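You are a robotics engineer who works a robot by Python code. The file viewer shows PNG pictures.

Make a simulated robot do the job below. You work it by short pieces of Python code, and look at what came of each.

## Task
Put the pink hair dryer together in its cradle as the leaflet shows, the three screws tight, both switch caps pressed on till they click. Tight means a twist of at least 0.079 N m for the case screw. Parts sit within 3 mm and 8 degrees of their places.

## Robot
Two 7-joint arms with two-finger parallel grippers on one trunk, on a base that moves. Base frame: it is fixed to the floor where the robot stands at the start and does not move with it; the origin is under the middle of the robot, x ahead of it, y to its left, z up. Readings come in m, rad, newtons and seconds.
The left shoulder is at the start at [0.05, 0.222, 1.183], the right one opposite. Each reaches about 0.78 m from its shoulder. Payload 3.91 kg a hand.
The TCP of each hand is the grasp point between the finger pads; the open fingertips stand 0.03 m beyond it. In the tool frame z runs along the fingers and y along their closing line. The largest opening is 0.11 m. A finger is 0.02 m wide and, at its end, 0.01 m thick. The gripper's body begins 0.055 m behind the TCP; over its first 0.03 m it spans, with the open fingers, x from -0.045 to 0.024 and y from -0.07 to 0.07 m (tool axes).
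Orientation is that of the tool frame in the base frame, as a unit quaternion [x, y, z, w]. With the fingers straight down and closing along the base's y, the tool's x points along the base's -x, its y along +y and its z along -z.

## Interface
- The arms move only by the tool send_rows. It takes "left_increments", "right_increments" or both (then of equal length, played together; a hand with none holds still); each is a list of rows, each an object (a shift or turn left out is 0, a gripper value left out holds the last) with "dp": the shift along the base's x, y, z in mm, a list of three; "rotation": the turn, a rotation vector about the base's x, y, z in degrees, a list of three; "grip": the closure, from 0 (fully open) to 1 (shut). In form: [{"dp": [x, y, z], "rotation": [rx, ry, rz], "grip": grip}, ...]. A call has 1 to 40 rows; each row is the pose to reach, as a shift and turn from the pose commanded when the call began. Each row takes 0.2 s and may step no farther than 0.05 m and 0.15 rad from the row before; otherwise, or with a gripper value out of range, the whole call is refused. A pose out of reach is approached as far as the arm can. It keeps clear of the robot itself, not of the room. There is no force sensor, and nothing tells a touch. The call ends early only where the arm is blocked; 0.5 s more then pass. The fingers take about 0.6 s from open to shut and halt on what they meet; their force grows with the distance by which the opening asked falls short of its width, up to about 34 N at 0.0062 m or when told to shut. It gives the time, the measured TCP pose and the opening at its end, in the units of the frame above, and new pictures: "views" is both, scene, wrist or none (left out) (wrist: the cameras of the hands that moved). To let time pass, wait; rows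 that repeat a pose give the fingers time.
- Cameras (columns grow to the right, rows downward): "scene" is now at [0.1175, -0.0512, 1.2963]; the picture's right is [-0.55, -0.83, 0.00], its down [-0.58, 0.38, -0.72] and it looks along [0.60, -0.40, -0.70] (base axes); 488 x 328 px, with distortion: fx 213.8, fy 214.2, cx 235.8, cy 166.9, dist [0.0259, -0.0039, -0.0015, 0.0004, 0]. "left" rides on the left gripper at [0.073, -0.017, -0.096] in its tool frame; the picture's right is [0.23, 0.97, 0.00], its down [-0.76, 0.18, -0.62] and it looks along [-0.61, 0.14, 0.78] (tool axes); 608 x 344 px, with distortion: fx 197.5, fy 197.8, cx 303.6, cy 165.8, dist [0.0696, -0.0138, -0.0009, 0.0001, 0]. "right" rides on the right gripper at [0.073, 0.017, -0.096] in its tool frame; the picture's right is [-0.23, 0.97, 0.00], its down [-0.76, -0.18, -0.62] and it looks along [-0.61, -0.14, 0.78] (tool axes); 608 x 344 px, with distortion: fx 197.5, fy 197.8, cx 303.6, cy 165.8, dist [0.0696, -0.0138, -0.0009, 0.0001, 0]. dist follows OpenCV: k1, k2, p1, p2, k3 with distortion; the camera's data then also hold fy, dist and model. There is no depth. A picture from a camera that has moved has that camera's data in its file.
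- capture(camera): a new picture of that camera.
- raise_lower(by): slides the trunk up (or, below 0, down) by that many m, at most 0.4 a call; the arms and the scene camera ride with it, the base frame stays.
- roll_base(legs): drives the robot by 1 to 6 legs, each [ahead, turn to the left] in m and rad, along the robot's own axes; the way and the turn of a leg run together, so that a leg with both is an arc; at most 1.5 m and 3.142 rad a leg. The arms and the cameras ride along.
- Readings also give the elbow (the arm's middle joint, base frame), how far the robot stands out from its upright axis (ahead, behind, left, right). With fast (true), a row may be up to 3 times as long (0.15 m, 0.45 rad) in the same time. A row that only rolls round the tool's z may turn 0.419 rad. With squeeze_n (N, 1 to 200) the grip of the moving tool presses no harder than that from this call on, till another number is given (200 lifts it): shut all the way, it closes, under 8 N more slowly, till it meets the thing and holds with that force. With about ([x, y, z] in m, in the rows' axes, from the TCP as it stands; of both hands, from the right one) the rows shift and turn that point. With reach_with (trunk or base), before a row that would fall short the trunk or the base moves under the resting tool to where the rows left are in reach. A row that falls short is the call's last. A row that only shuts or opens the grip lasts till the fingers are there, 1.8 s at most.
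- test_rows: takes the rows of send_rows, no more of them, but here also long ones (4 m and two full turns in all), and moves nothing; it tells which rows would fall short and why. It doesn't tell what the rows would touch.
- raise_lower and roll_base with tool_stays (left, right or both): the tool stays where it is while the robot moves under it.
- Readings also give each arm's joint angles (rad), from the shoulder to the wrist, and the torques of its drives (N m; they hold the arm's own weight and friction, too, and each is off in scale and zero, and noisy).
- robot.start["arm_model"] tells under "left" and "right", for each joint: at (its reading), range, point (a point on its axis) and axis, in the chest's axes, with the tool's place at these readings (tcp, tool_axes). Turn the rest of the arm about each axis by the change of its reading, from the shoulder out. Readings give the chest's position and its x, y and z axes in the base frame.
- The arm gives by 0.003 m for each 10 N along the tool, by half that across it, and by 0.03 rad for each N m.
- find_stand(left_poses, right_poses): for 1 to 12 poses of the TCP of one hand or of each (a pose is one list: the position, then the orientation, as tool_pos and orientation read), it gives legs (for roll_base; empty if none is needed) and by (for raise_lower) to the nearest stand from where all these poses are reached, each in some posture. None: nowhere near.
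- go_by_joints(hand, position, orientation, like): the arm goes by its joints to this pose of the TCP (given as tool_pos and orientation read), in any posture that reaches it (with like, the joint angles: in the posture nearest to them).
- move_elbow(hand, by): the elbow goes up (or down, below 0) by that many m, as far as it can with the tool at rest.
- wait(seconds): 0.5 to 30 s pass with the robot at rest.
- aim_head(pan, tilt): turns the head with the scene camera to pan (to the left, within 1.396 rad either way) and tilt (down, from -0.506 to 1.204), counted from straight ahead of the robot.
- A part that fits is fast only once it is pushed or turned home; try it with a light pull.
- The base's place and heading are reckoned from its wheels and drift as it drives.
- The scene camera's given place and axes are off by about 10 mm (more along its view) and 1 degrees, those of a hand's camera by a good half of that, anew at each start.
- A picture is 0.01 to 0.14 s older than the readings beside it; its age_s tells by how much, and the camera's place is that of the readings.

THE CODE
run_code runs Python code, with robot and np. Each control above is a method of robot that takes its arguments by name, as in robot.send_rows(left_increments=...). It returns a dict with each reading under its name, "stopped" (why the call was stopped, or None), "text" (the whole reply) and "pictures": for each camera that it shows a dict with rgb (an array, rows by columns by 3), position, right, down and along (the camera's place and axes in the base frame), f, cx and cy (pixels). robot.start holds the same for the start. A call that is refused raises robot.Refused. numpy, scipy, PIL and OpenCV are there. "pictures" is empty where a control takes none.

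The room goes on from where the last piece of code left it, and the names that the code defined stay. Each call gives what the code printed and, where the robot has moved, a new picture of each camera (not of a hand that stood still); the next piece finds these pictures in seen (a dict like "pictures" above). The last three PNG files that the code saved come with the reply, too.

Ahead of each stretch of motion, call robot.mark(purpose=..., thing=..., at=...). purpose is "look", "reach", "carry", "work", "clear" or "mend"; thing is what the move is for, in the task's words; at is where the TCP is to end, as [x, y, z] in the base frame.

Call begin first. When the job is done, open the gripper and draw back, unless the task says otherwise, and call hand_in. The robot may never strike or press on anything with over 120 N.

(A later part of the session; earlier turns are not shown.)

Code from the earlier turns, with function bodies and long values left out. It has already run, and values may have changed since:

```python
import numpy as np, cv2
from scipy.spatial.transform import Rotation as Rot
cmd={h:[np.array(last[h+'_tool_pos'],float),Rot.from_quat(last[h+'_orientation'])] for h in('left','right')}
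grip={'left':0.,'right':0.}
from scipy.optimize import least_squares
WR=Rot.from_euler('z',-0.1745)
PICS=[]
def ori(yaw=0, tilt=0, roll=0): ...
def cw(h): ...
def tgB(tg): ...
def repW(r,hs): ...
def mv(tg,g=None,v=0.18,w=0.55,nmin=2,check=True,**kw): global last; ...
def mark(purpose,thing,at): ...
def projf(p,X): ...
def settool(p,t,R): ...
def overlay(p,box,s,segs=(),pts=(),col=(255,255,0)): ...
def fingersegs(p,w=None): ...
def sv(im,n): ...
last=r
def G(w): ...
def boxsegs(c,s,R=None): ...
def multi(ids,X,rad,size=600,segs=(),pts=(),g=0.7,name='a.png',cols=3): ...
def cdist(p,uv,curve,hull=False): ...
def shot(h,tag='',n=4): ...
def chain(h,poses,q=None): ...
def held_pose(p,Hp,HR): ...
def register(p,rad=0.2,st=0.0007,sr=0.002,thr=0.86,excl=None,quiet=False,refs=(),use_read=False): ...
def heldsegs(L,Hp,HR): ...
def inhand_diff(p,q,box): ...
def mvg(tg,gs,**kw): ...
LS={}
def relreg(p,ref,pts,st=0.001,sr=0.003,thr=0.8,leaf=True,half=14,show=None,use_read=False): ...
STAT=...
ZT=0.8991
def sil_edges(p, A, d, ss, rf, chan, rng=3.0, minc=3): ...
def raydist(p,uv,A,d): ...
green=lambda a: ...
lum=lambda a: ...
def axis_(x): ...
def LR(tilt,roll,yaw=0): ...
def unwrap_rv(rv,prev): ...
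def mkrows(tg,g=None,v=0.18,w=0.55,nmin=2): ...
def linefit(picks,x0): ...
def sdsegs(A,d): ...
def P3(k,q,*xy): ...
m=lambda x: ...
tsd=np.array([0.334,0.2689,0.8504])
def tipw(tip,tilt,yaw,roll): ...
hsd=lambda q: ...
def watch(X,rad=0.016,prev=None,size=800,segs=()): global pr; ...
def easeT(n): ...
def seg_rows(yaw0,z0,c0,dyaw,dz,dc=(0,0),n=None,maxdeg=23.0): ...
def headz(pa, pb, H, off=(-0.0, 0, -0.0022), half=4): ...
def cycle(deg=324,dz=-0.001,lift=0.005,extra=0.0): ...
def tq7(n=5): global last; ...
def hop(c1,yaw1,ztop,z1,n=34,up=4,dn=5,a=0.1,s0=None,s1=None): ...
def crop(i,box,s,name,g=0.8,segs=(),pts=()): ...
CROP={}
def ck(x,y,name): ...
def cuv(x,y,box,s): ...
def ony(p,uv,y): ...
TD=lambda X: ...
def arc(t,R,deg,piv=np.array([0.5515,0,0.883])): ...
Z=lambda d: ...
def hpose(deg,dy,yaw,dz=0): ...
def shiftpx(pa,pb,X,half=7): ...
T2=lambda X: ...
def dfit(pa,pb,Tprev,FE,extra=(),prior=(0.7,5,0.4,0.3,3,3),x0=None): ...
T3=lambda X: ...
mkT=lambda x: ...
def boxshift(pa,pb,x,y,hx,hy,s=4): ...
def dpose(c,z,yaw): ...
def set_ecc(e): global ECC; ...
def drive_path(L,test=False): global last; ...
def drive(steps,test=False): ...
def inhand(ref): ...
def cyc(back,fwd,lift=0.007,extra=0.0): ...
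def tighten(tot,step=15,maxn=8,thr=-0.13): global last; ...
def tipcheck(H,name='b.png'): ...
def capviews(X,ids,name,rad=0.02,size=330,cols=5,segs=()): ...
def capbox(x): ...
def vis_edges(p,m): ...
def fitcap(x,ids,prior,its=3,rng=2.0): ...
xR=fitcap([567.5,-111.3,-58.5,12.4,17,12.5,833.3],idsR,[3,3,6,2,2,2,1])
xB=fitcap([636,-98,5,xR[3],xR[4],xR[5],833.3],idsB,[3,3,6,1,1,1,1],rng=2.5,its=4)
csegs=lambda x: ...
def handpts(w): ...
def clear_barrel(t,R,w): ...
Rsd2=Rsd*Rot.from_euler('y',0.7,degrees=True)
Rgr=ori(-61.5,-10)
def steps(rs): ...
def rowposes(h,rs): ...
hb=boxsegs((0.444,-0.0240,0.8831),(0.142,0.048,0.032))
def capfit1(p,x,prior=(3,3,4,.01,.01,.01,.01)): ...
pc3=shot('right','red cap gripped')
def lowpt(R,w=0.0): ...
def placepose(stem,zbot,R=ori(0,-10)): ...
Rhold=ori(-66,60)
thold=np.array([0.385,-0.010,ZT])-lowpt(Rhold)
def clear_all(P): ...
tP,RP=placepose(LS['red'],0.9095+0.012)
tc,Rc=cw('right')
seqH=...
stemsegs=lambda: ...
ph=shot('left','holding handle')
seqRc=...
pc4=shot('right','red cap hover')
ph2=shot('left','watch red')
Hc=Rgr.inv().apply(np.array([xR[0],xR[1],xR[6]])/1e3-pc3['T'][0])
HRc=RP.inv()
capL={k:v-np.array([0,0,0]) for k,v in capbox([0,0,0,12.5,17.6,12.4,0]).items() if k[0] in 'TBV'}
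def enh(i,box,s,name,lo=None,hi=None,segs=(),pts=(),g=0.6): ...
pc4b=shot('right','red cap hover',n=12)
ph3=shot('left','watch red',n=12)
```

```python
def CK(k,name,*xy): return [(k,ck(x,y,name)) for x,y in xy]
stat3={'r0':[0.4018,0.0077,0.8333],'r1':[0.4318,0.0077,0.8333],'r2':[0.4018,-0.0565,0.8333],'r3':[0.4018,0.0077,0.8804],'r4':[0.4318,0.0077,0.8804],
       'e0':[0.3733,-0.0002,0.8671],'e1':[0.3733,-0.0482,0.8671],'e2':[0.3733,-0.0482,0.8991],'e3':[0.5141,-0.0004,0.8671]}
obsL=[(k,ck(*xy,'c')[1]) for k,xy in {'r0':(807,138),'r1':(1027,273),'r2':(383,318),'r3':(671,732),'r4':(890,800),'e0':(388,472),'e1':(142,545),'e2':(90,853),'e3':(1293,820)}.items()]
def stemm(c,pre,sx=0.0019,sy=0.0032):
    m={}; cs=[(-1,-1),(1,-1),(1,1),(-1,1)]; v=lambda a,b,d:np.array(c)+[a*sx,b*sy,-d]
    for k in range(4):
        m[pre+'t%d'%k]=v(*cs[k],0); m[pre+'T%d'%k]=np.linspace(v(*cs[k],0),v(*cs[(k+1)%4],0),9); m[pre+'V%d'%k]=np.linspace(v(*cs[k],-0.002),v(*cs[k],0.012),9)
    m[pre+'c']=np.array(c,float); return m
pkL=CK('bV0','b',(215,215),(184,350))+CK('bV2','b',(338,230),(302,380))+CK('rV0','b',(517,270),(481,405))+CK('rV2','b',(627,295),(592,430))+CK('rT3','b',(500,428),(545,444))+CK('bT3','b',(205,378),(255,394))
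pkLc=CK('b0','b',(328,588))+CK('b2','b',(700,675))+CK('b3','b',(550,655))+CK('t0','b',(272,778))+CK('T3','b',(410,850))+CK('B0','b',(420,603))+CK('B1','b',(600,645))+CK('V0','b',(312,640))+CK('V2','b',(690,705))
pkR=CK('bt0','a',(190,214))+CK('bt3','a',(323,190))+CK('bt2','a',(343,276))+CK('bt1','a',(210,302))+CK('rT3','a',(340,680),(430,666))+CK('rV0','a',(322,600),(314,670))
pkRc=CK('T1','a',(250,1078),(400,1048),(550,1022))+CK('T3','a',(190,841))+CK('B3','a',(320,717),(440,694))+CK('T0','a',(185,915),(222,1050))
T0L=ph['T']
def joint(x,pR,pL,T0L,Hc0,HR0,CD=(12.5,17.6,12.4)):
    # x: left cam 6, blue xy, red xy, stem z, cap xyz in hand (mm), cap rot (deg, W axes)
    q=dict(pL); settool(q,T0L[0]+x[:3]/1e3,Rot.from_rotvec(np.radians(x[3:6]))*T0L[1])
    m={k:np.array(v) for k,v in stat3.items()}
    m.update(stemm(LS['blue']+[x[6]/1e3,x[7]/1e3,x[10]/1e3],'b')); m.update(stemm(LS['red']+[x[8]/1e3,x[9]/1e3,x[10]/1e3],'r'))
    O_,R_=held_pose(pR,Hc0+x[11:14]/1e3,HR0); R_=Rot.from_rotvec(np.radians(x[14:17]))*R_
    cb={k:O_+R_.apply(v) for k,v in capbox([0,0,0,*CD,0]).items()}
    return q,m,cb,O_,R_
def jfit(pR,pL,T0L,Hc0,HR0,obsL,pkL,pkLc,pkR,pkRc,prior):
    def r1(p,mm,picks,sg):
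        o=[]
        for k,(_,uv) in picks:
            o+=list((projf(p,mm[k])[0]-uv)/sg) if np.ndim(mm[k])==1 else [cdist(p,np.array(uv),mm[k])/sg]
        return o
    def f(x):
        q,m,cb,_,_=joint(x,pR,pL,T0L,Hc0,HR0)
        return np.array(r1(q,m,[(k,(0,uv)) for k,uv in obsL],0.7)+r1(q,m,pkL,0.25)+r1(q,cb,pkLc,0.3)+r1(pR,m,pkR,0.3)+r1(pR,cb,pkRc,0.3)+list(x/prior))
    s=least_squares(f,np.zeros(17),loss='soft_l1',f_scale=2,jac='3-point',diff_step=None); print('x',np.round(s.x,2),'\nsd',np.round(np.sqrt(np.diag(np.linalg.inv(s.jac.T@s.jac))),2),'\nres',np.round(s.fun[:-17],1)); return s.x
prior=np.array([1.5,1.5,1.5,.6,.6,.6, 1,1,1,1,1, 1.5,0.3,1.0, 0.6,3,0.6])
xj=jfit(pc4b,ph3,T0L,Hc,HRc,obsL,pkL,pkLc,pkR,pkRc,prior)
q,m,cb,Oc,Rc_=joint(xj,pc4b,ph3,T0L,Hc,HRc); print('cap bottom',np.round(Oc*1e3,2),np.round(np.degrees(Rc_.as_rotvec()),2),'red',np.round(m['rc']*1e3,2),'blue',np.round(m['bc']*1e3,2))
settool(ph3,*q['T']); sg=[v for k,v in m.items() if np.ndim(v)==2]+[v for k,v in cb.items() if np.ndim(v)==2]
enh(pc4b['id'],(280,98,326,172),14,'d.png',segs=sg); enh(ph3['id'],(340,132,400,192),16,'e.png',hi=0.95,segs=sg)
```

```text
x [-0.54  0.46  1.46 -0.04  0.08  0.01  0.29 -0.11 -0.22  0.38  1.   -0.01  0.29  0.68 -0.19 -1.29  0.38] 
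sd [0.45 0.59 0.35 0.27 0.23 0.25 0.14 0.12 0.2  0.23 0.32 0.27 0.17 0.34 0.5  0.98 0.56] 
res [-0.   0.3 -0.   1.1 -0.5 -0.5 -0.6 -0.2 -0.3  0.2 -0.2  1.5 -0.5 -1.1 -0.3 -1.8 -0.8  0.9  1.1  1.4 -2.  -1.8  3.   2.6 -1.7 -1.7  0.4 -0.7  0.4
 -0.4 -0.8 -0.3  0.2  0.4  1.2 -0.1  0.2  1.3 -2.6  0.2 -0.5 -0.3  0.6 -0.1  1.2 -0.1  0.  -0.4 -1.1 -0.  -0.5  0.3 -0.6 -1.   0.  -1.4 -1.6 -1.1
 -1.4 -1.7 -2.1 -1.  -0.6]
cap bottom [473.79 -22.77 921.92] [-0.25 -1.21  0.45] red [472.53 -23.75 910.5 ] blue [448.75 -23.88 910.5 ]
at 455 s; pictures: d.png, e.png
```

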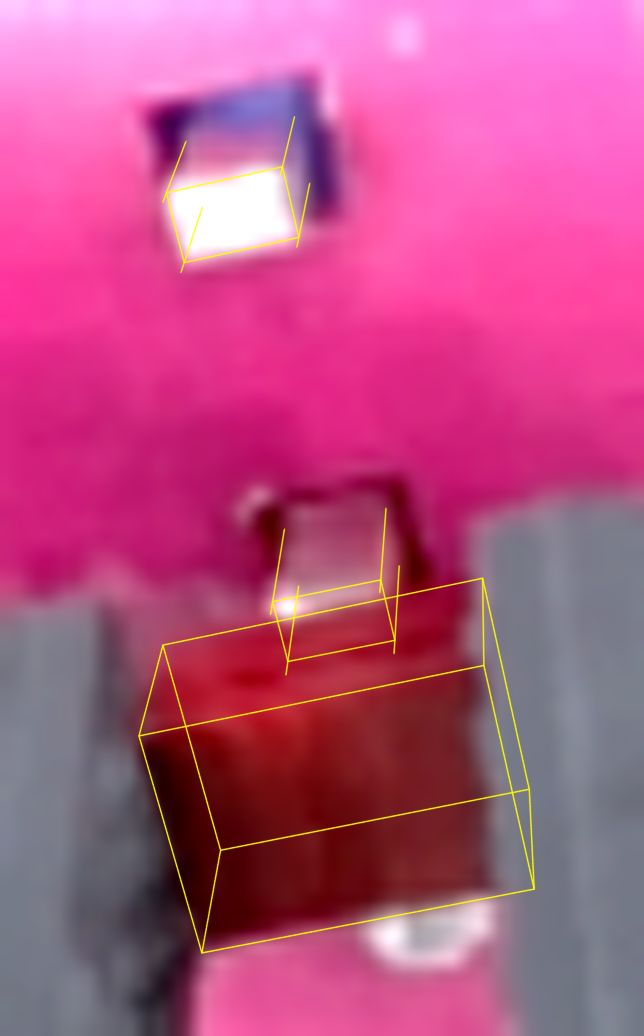

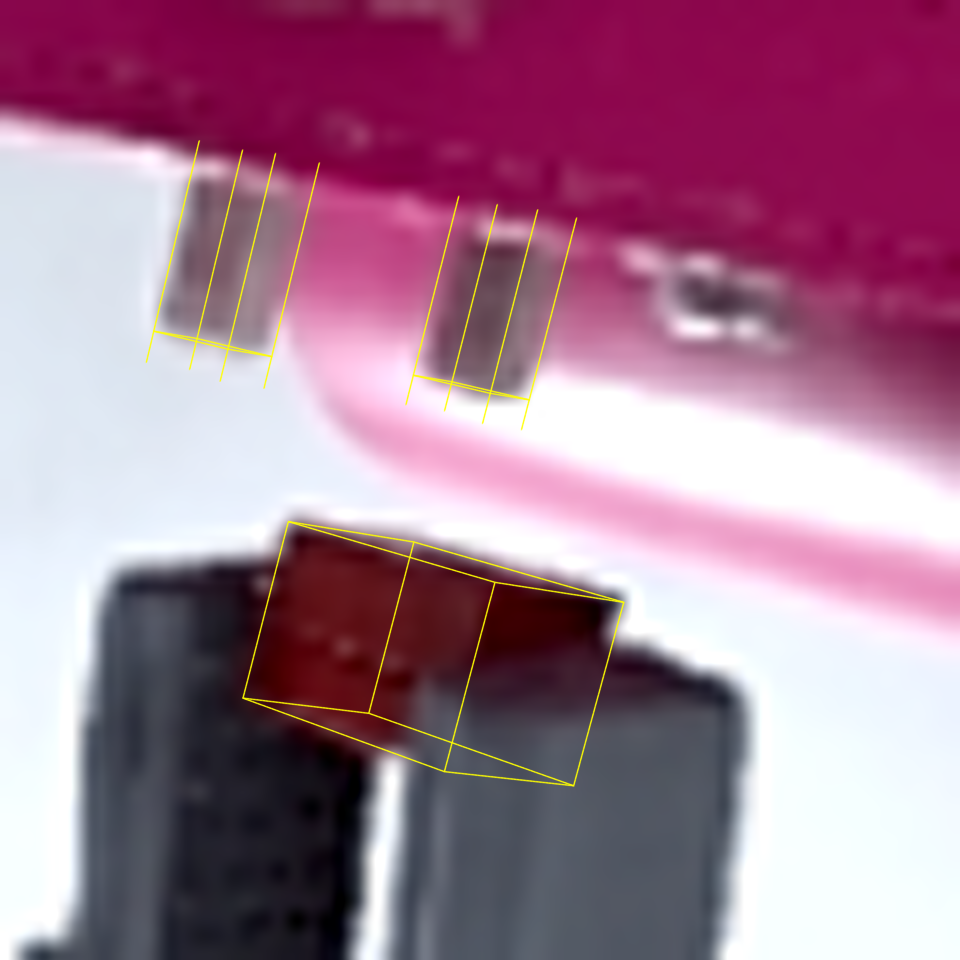

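```python
STEM={'red':m['rc'].copy()+[0.0001,0,0],'blue':m['bc'].copy()}
HcR=Hc+xj[11:14]/1e3; HRcR=pc4b['T'][1].inv()*Rc_; TLh=q['T']
t_,R_=cw('right'); d=STEM['red']+[0,0,0.0015]-Oc; print(d)
mv({'right':[(t_+d*[1,1,0.5],R_),(t_+d,R_)]},v=0.02,nmin=4)
def capcheck(stem,Hc_,HR_,ref,tag):
    p=shot('right',tag,n=8); relreg(p,ref,STAT+[np.array([0.423,-0.012,ZT]),np.array([0.423,-0.032,ZT]),np.array([0.4036,-0.024,0.9033])])
    pL=shot('left',tag,n=8); settool(pL,*TLh)
    O_,R_=held_pose(p,Hc_,HR_); cb={k:O_+R_.apply(v) for k,v in capbox([0,0,0,12.5,17.6,12.4,0]).items()}
    print('cap bottom - stem top, mm',np.round((O_-STEM[stem])*1e3,2),'deg',np.round(np.degrees(R_.as_rotvec()),1))
    sg=[v for k in STEM for v in stemm(STEM[k],'').values() if np.ndim(v)==2]+[v for v in cb.values() if np.ndim(v)==2]
    enh(p['id'],(280,98,326,172),12,'d.png',segs=sg); 
    a=enh(pL['id'],(338,128,398,184),14,'e.png',hi=0.95,segs=sg); b=enh(pL['id'],(338,128,398,184),14,'e.png',hi=0.95); sv(np.hstack([a,b]),'e.png')
    return p,pL,O_
pc5,ph5,O5=capcheck('red',HcR,HRcR,pc4b,'red cap close')
```

```text
[-0.0012 -0.001  -0.0099]
t 456.6 stopped None
  right [ 0.4753 -0.0238  0.9437] err mm [-0.3  1.3  0.4] deg [-0.07  0.13  0.09] w 0.0176 
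    q [1.377, 0.309, -1.492, 1.585, 1.557, -1.646, 1.274] tq [13.86, -0.73, 6.03, 0.61, 0.08, 0.03, 0.04]
pic 217 right red cap close
relreg 217 n 35 med 0.11 T-cmd mm [-0.01  0.65  0.96] deg [-0.09  0.11  0.03] sd [0.1  0.11 0.13]
pic 218 left red cap close
cap bottom - stem top, mm [-0.1  -0.48  1.77] deg [-0.3 -1.2  0.4]
at 457 s; pictures: scene, right, d.png, e.png
```

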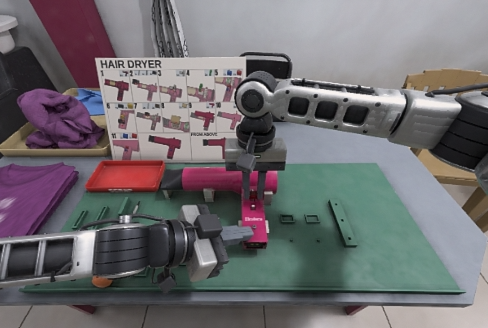

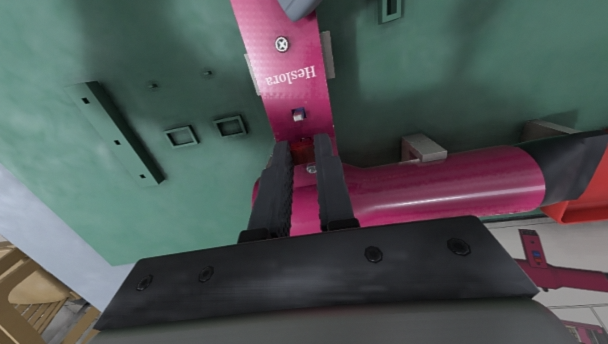

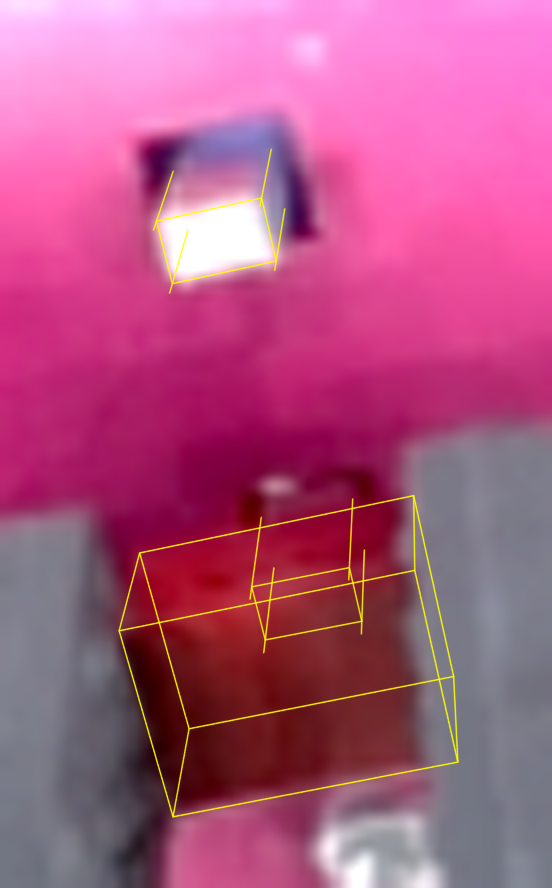

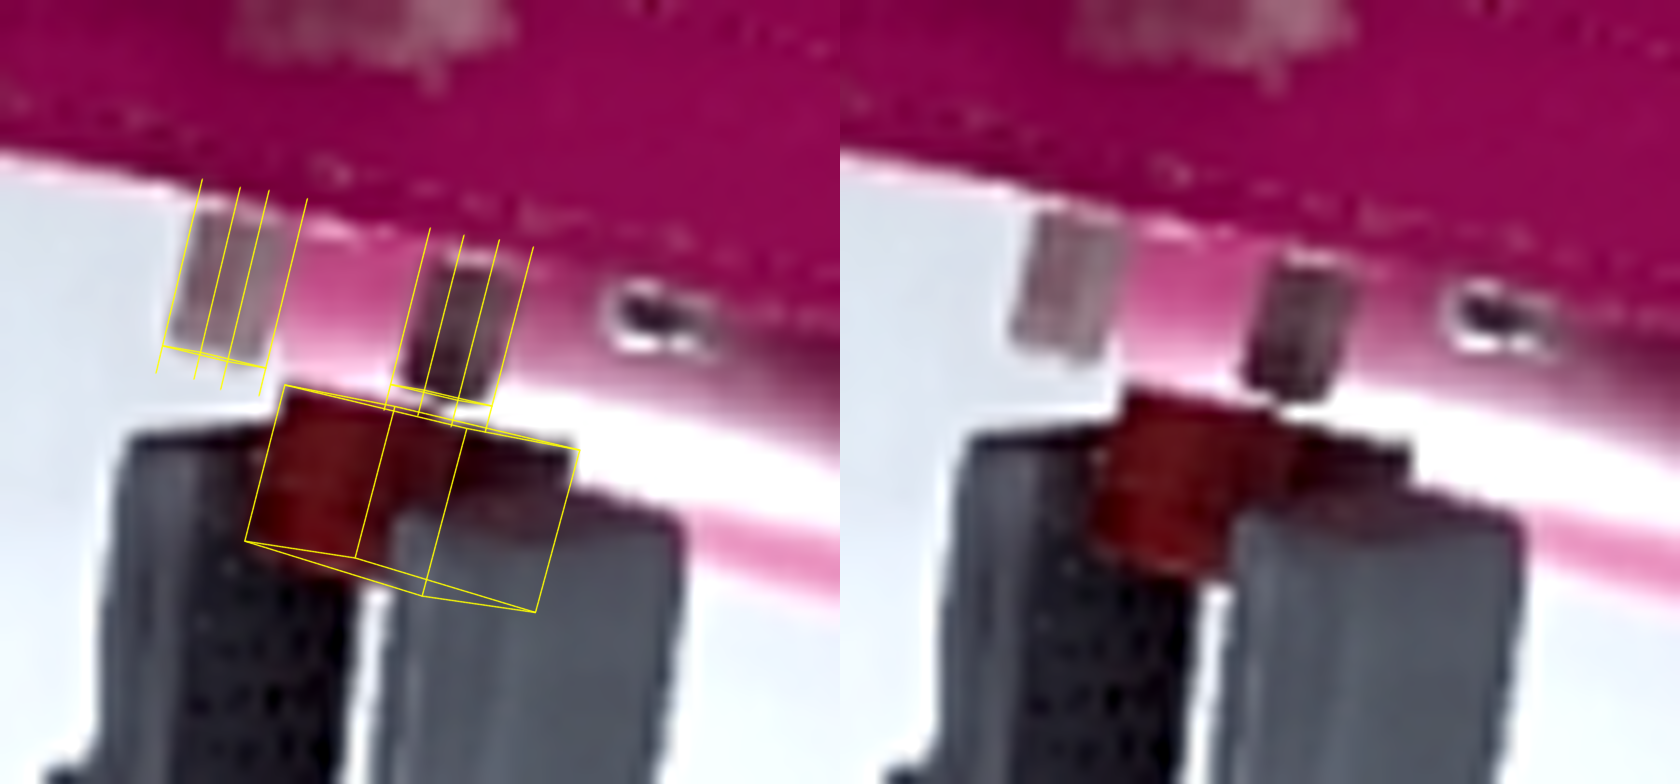

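```python
t_,R_=cw('right')
mark('work','red switch cap: press it on',t_+[0,0,-0.009])
print(last['right_joint torques'])
mv({'right':[(t_+[0.0001,0.0005,-0.0008],R_),(t_+[0.0001,0.0005,-0.0053],R_)]},v=0.008,nmin=4)
pc6,ph6,O6=capcheck('red',HcR,HRcR,pc4b,'red cap entering')
print(inhand_diff(pc6,pc5,(290,142,316,162)))
```

```text
[13.86, -0.73, 6.03, 0.61, 0.08, 0.03, 0.04]
t 457.9 stopped None
  right [ 0.476  -0.0234  0.9379] err mm [ 0.3  1.2 -0.1] deg [-0.07  0.13  0.09] w 0.0176 
    q [1.368, 0.307, -1.499, 1.578, 1.546, -1.635, 1.271] tq [13.7, -0.92, 5.99, 0.37, 0.13, 0.04, 0.01]
pic 219 right red cap entering
relreg 219 n 34 med 0.11 T-cmd mm [0.38 0.71 0.22] deg [-0.08  0.06  0.02] sd [0.09 0.1  0.11]
pic 220 left red cap entering
cap bottom - stem top, mm [ 0.42  0.09 -4.27] deg [-0.3 -1.2  0.4]
(array([0.08, 0.45], dtype=float32), 0.95)
at 458 s; pictures: scene, right, d.png, e.png
```

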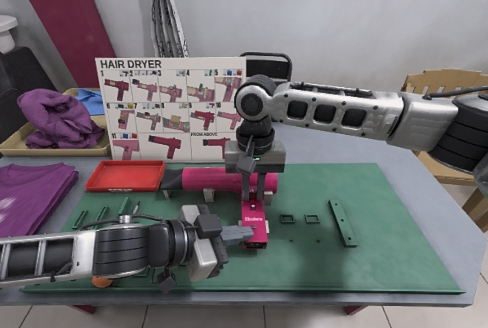

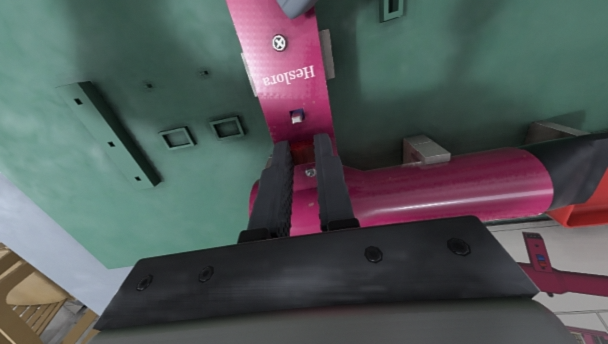

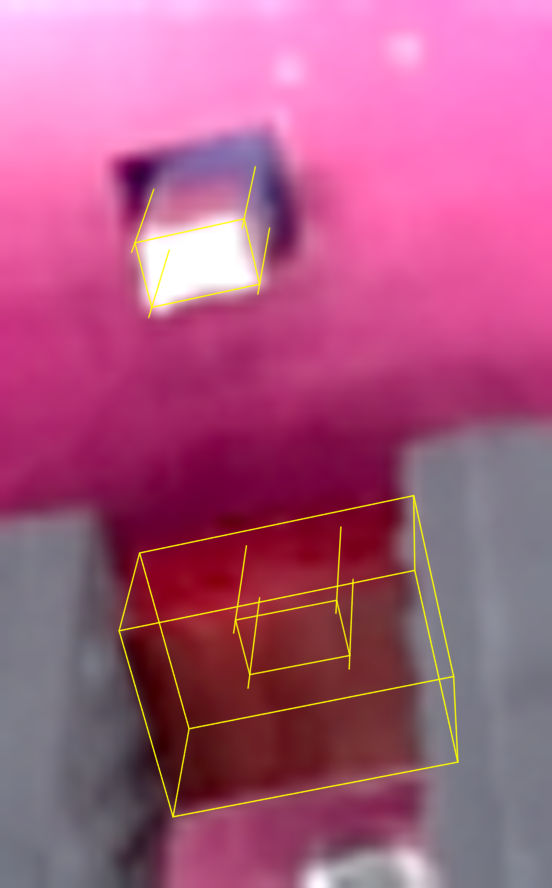

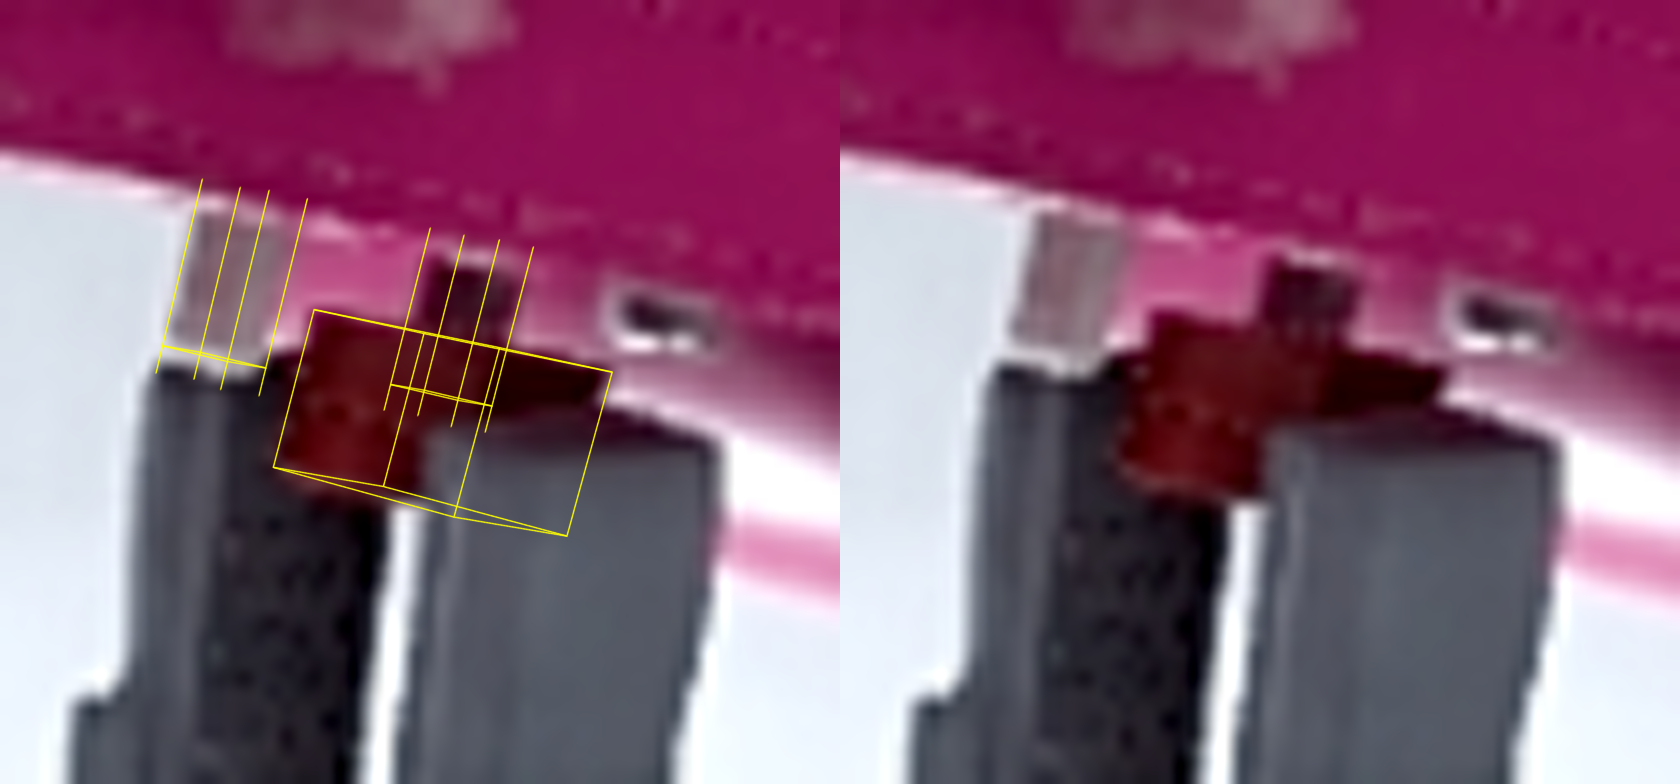

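```python
t6,R6=cw('right')
mv({'right':[(t6+[-0.0002,0,-0.007],R6)]},v=0.008,nmin=5)
pc7,ph7,O7=capcheck('red',HcR,HRcR,pc4b,'red cap pressed')
print(inhand_diff(pc7,pc6,(290,142,316,162)))
```

```text
t 459.3 stopped None
  right [ 0.4746 -0.0229  0.9346] err mm [-0.9  1.8  3.6] deg [0.06 0.02 0.21] w 0.0176 
    q [1.386, 0.309, -1.522, 1.576, 1.564, -1.616, 1.267] tq [10.25, -0.03, 3.24, -0.43, -0.52, 0.28, -0.02]
pic 221 right red cap pressed
relreg 221 n 32 med 0.09 T-cmd mm [0.59 0.98 4.73] deg [ 0.1  -0.02  0.07] sd [0.1  0.1  0.12]
pic 222 left red cap pressed
cap bottom - stem top, mm [ 0.48  0.46 -6.77] deg [-0.1 -1.3  0.4]
(array([0.11, 0.24], dtype=float32), 0.99)
at 459 s; pictures: scene, d.png, e.png
```

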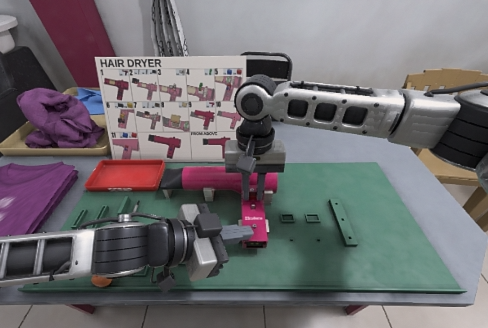

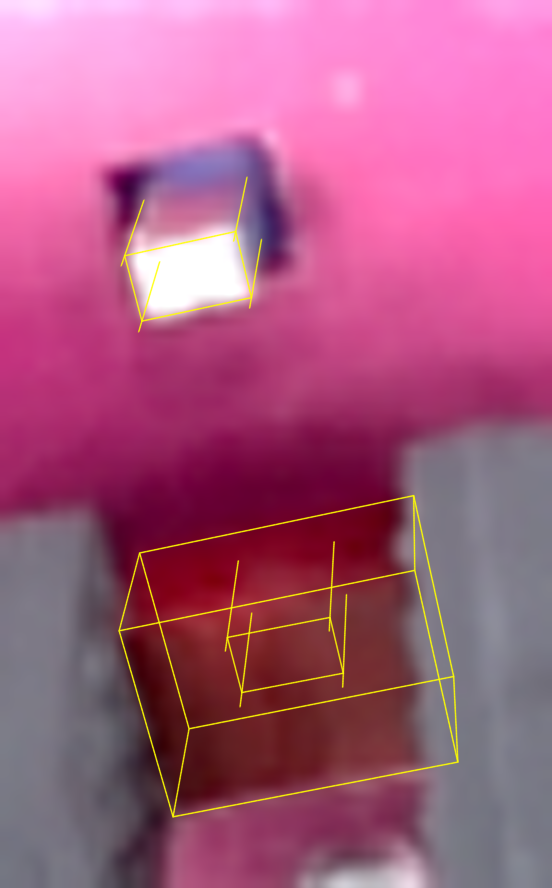

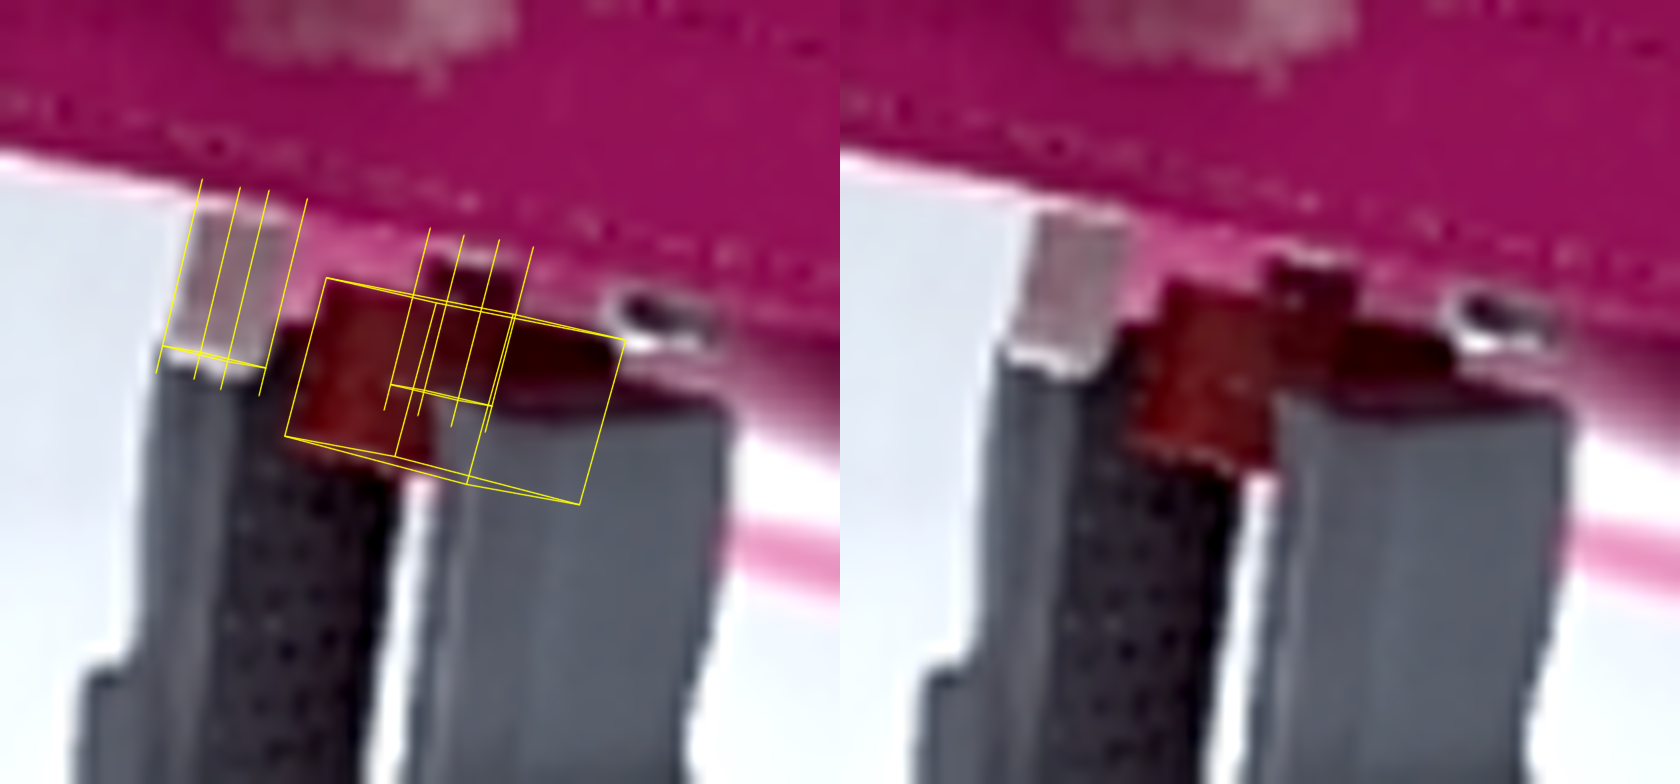

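```python
mv({'right':[(t6+[-0.0003,-0.0002,-0.0093],R6)]},v=0.008,nmin=3)
pc8,ph8,O8=capcheck('red',HcR,HRcR,pc4b,'red cap pressed 2')
print(inhand_diff(pc8,pc6,(290,142,316,162)))
def capz(pa,pb,stem):
    # motion of the cap's visible corner and of the handle in the resting left camera, mm up
    out=[]
    for X,h in((STEM[stem]+[-0.006,-0.004,-0.001],4),(np.array([0.4954,-0.024,0.902]),4),(np.array([0.373,-0.02,0.883]),9)):
        d,mx=shiftpx(pa,pb,X,half=h); e=projf(pa,X+[0,0,0.001])[0]-projf(pa,X)[0]; out.append((round(float(d@e/(e@e)),2),mx))
    return out
print(capz(ph7,ph8,'red'))
```

```text
t 460.0 stopped None
  right [ 0.4751 -0.0235  0.935 ] err mm [-0.3  1.3  6.3] deg [-0.06  0.02  0.09] w 0.0176 
    q [1.386, 0.307, -1.524, 1.574, 1.564, -1.618, 1.269] tq [9.15, -1.32, 2.99, -0.73, -0.6, 0.73, -0.05]
pic 223 right red cap pressed 2
relreg 223 n 33 med 0.14 T-cmd mm [0.37 1.01 6.21] deg [-0.08 -0.    0.04] sd [0.1  0.1  0.12]
pic 224 left red cap pressed 2
cap bottom - stem top, mm [ 0.14  0.19 -7.59] deg [-0.3 -1.3  0.4]
(array([0.13, 0.28], dtype=float32), 0.98)
[(-0.93, 0.96), (-0.19, 0.92), (-0.09, 0.96)]
at 460 s; pictures: scene, d.png, e.png
```

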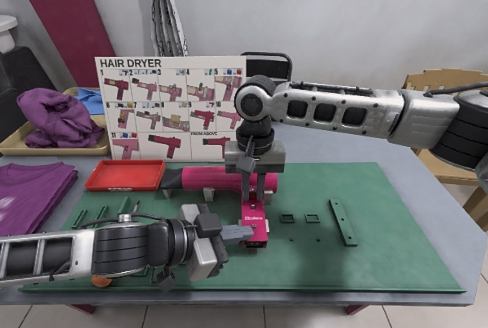

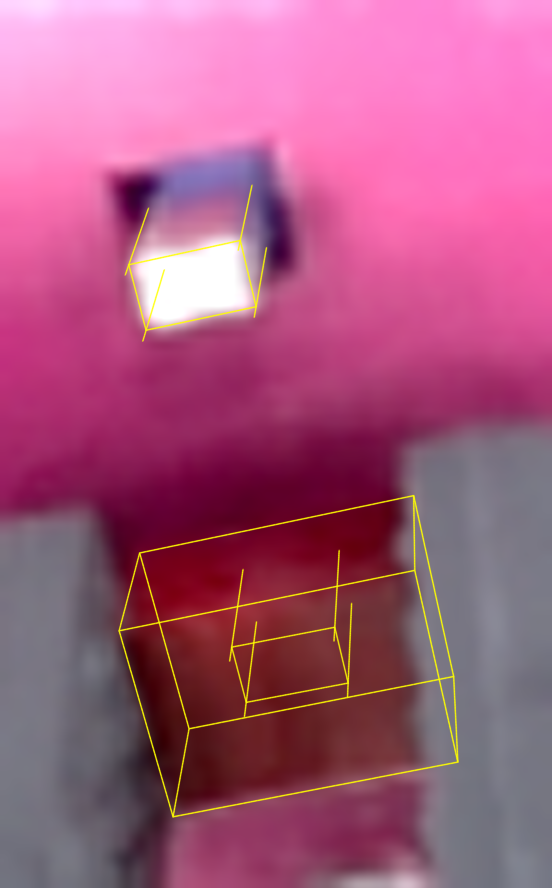

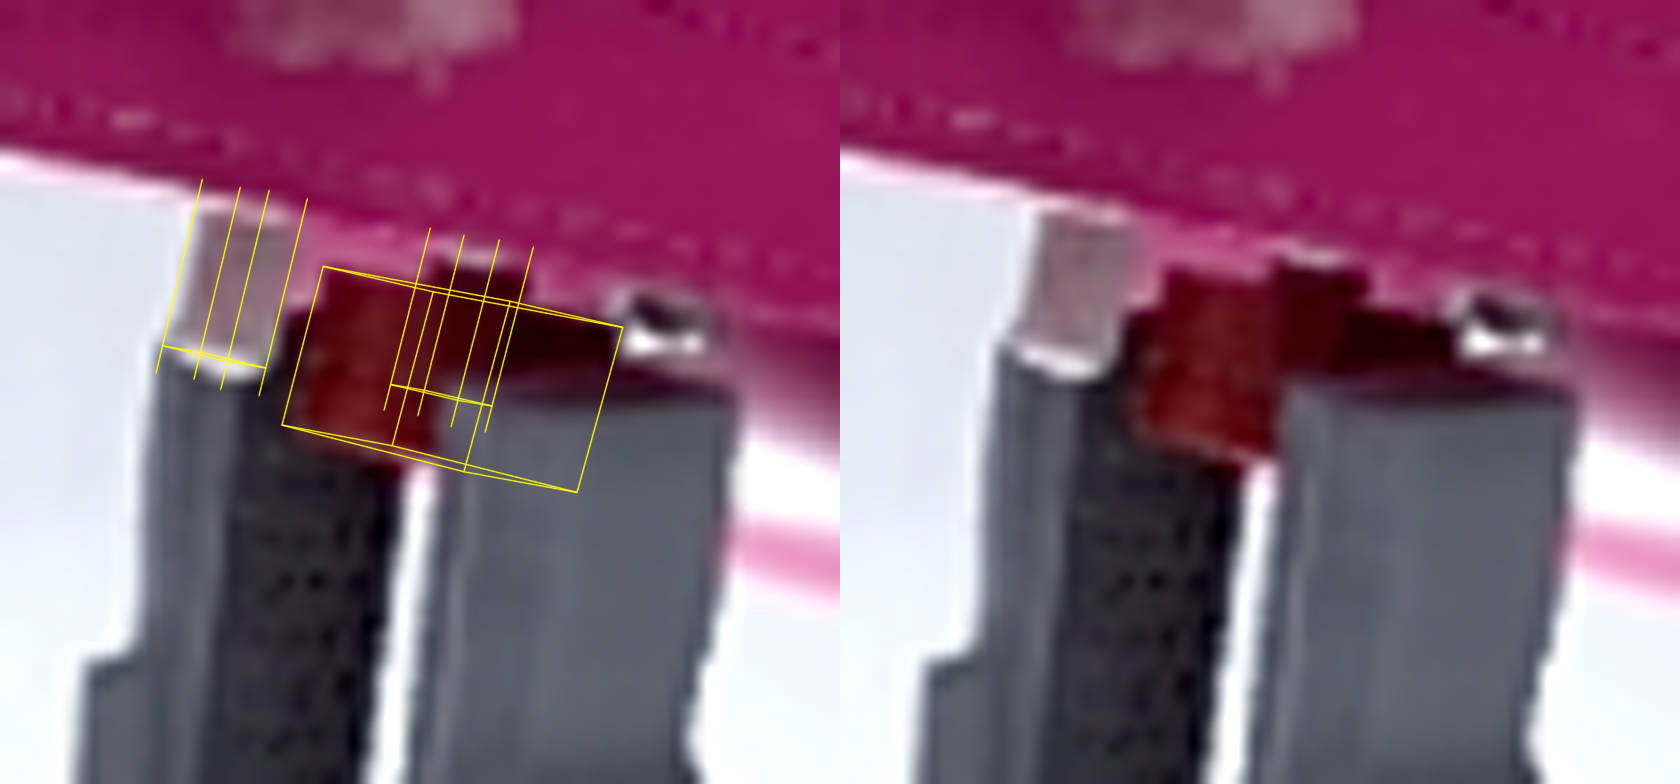

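```python
mv({'right':[(t6+[-0.0003,-0.0002,-0.0113],R6)]},v=0.008,nmin=3)
pc9,ph9,O9=capcheck('red',HcR,HRcR,pc4b,'red cap pressed 3')
print(inhand_diff(pc9,pc6,(290,142,316,162)),capz(ph8,ph9,'red'))
```

```text
t 460.8 stopped None
  right [ 0.4751 -0.0236  0.935 ] err mm [-0.3  1.3  8.3] deg [0.05 0.03 0.08] w 0.0176 
    q [1.384, 0.307, -1.522, 1.574, 1.562, -1.616, 1.267] tq [7.86, 0.27, 1.78, -0.21, -0.83, 0.71, -0.04]
pic 225 right red cap pressed 3
relreg 225 n 32 med 0.13 T-cmd mm [0.36 0.93 8.15] deg [-0.03 -0.01  0.06] sd [0.09 0.1  0.11]
pic 226 left red cap pressed 3
cap bottom - stem top, mm [ 0.14  0.14 -7.65] deg [-0.2 -1.3  0.4]
(array([0.18, 0.27], dtype=float32), 0.98) [(-0.05, 0.97), (-0.04, 0.99), (0.03, 0.97)]
at 461 s; pictures: scene, d.png, e.png
```

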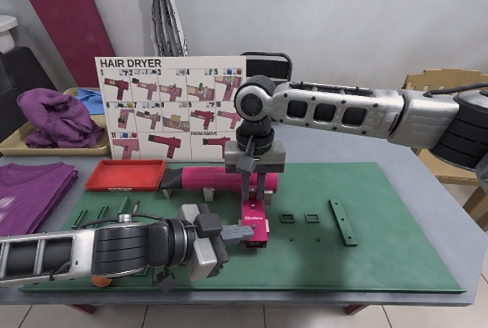

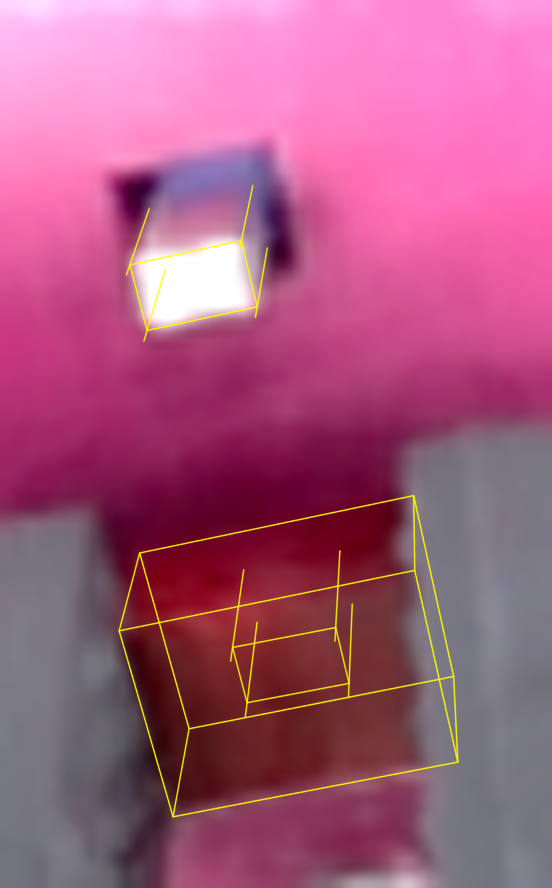

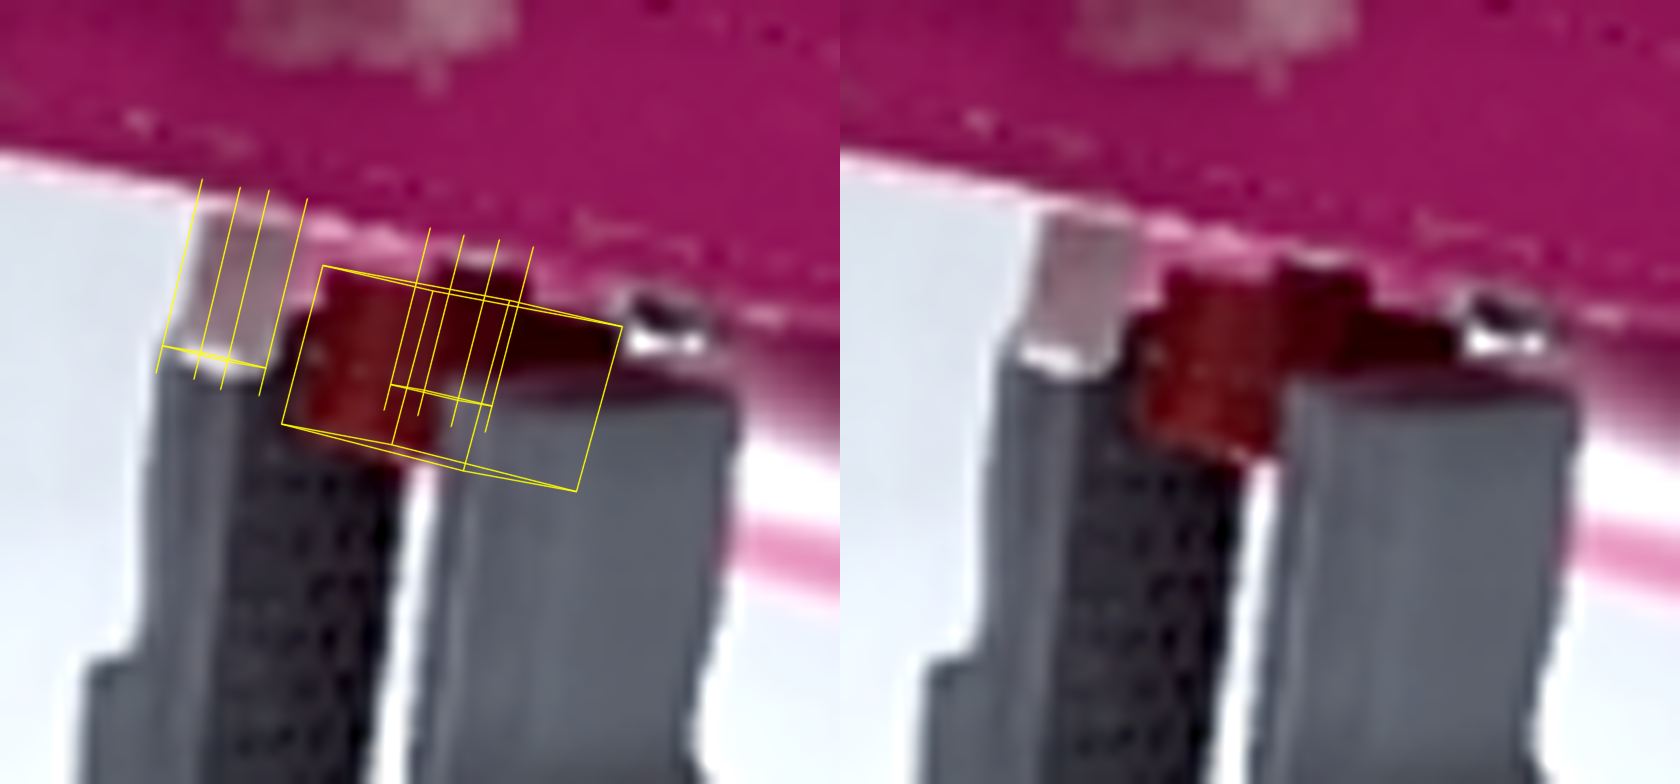

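```python
mv({'right':[(t6+[-0.0001,0,-0.0016],R6)]},v=0.015,nmin=4)
pc10,ph10,O10=capcheck('red',HcR,HRcR,pc4b,'red cap pulled')
print(inhand_diff(pc10,pc6,(290,142,316,162)),capz(ph9,ph10,'red'),last['left_joint torques'])
```

```text
t 462.0 stopped None
  right [ 0.4751 -0.0236  0.9351] err mm [-0.5  1.1 -1.3] deg [-0.07  0.13  0.09] w 0.0176 
    q [1.386, 0.309, -1.52, 1.58, 1.562, -1.62, 1.272] tq [16.07, -0.19, 7.57, 1.05, 0.39, -0.29, 0.08]
pic 227 right red cap pulled
relreg 227 n 33 med 0.12 T-cmd mm [ 0.16  0.74 -1.44] deg [-0.1   0.03  0.04] sd [0.1  0.1  0.12]
pic 228 left red cap pulled
cap bottom - stem top, mm [ 0.12  0.1  -7.54] deg [-0.3 -1.3  0.4]
(array([0.14, 0.3 ], dtype=float32), 0.98) [(0.2, 0.95), (0.19, 0.96), (-0.07, 0.97)] [5.97, 2.28, 3.21, 3.68, -0.09, 0.4, 0.04]
at 462 s; pictures: scene, d.png, e.png
```

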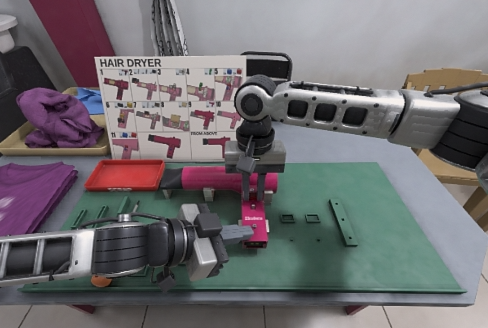

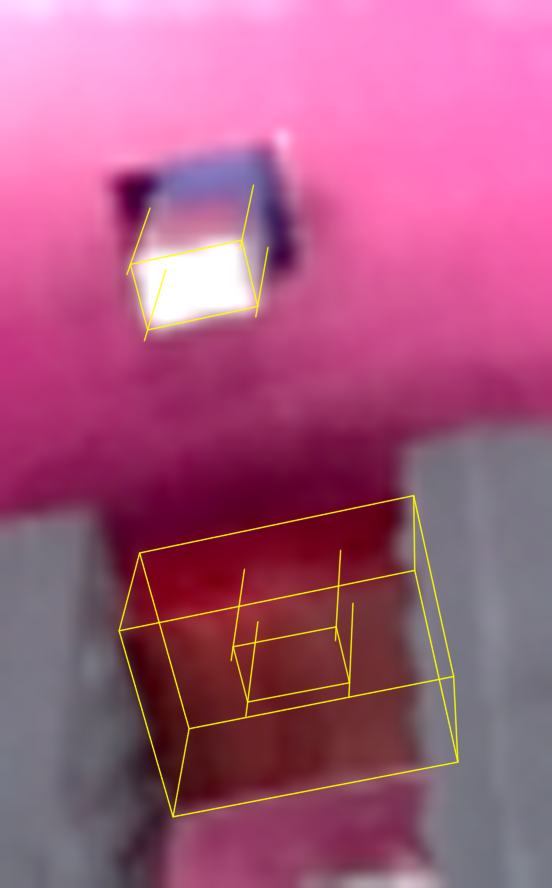

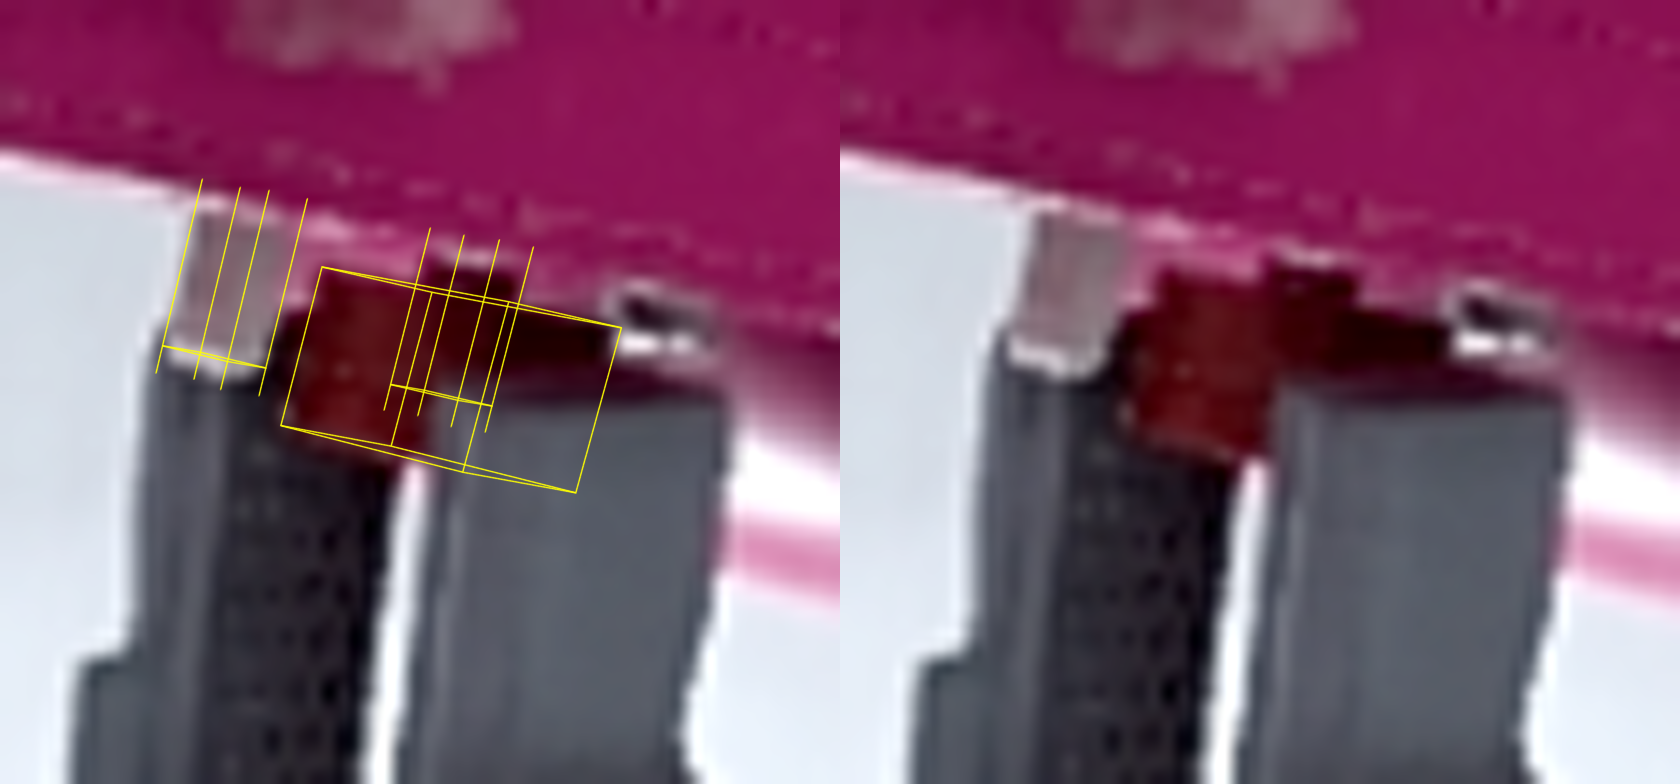

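```python
t_,R_=cw('right')
mark('clear','red switch cap',t_+[0,0,0.04])
dp=(WR.apply([0,0,-0.0015])*1000).tolist()
last=robot.send_rows(right_increments=[{'dp':dp},{'dp':dp,'grip':G(0.027)}],squeeze_n=200); grip['right']=G(0.027); cmd['right'][0]=cmd['right'][0]+np.array(dp)/1e3; repW(last,('right',))
pq=shot('right','red let go'); 
CAPB=np.array([xB[0]/1e3,xB[1]/1e3,0.8431]); Rgb=ori(5.7,-10); tgb=CAPB-Rgb.apply([0,0,0.0229]); print(tgb,clear_barrel(tgb,Rgb,27))
t_,R_=cw('right')
seqB=[(t_+[0.003,0,0.032],R_,0.1),((0.53,-0.06,0.985),ori(2,-10)),((0.615,-0.095,0.965),Rgb),(tgb-Rgb.apply([0,0,0.05]),Rgb),(tgb-Rgb.apply([0,0,0.022]),Rgb,0.08)]
rows=mkrows(tgB({'right':seqB}),v=0.16,w=0.55); print(len(rows['right_increments']),robot.test_rows(**rows)['text'])
cl=[clear_all(a+b.apply(handpts(27))) for a,b in rowposes('right',rows['right_increments'])]; print(np.array(cl).T)
chain('right',[(tgb,Rgb)])
assert np.array(cl)[:,0].min()>10
mark('reach','blue switch cap',tgb)
mv({'right':seqB},v=0.16,w=0.55)
pd1=shot('right','over blue cap',n=8); register(pd1,rad=0.25); phR=shot('left','red cap on',n=8); settool(phR,*TLh)
xB1=capfit1(pd1,xB)
crop(pd1['id'],(240,80,380,220),6,'a.png',segs=csegs(xB1)+fingersegs(dict(T=(tgb,Rgb),w=0.027)))
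enh(phR['id'],(338,128,398,184),12,'e.png',hi=0.95)
```

```text
t 462.7 stopped None
  right [ 0.4753 -0.0228  0.9356] err mm [-0.3  1.8  0.7] deg [-0.06  0.02  0.09] w 0.0264 
    q [1.386, 0.309, -1.518, 1.58, 1.562, -1.62, 1.272] tq [14.19, -0.97, 6.11, 0.49, 0.18, -0.04, 0.01]
pic 229 right red let go
[ 0.6401 -0.0968  0.8657] (np.float64(33.0), array([ 93.,  39., -76.]), np.float64(834.4))
12 every row is in reach
[[ 35.  41.  38.  31.  26.  23.  25.  28.  33.  37.  37.  37.]
 [ 12.  28.  41.  50.  56.  63.  81.  97. 111. 111.  99.  93.]
 [  8.  19.  31.  43.  53.  70.  95. 114. 127. 114. 103.  98.]]
[ 0.64  -0.097  0.866] [ 1.34 -0.04 -1.56  0.36  1.52 -1.53  0.31] err 0.0003 margin 0.32
t 465.5 stopped None
  right [ 0.6438 -0.0955  0.8868] err mm [-0.1  0.9 -0.5] deg [0.06 0.23 0.03] w 0.0264 
    q [1.365, -0.04, -1.501, 0.368, 1.478, -1.576, 0.311] tq [17.61, -0.47, 2.47, 0.72, 0.01, -0.11, 0.12]
pic 230 right over blue cap
reg 230 n 6 11 med 2.05 0.17 T-cmd mm [ 0.23  0.42 -0.19] deg [-0.12  0.16  0.03]
pic 231 left red cap on
fit [636.16 -96.92   4.65  12.5   17.72  12.68 833.2 ] sd [0.06 0.08 0.67 0.01 0.01 0.01 0.01]  n 33 med 0.1
fit [636.16 -96.93   4.73  12.5   17.72  12.68 833.2 ] sd [0.06 0.08 0.68 0.01 0.01 0.01 0.01]  n 33 med 0.1
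fit [636.17 -96.93   4.78  12.5   17.72  12.68 833.2 ] sd [0.06 0.08 0.67 0.01 0.01 0.01 0.01]  n 33 med 0.1
at 466 s; pictures: scene, right, a.png, e.png
```

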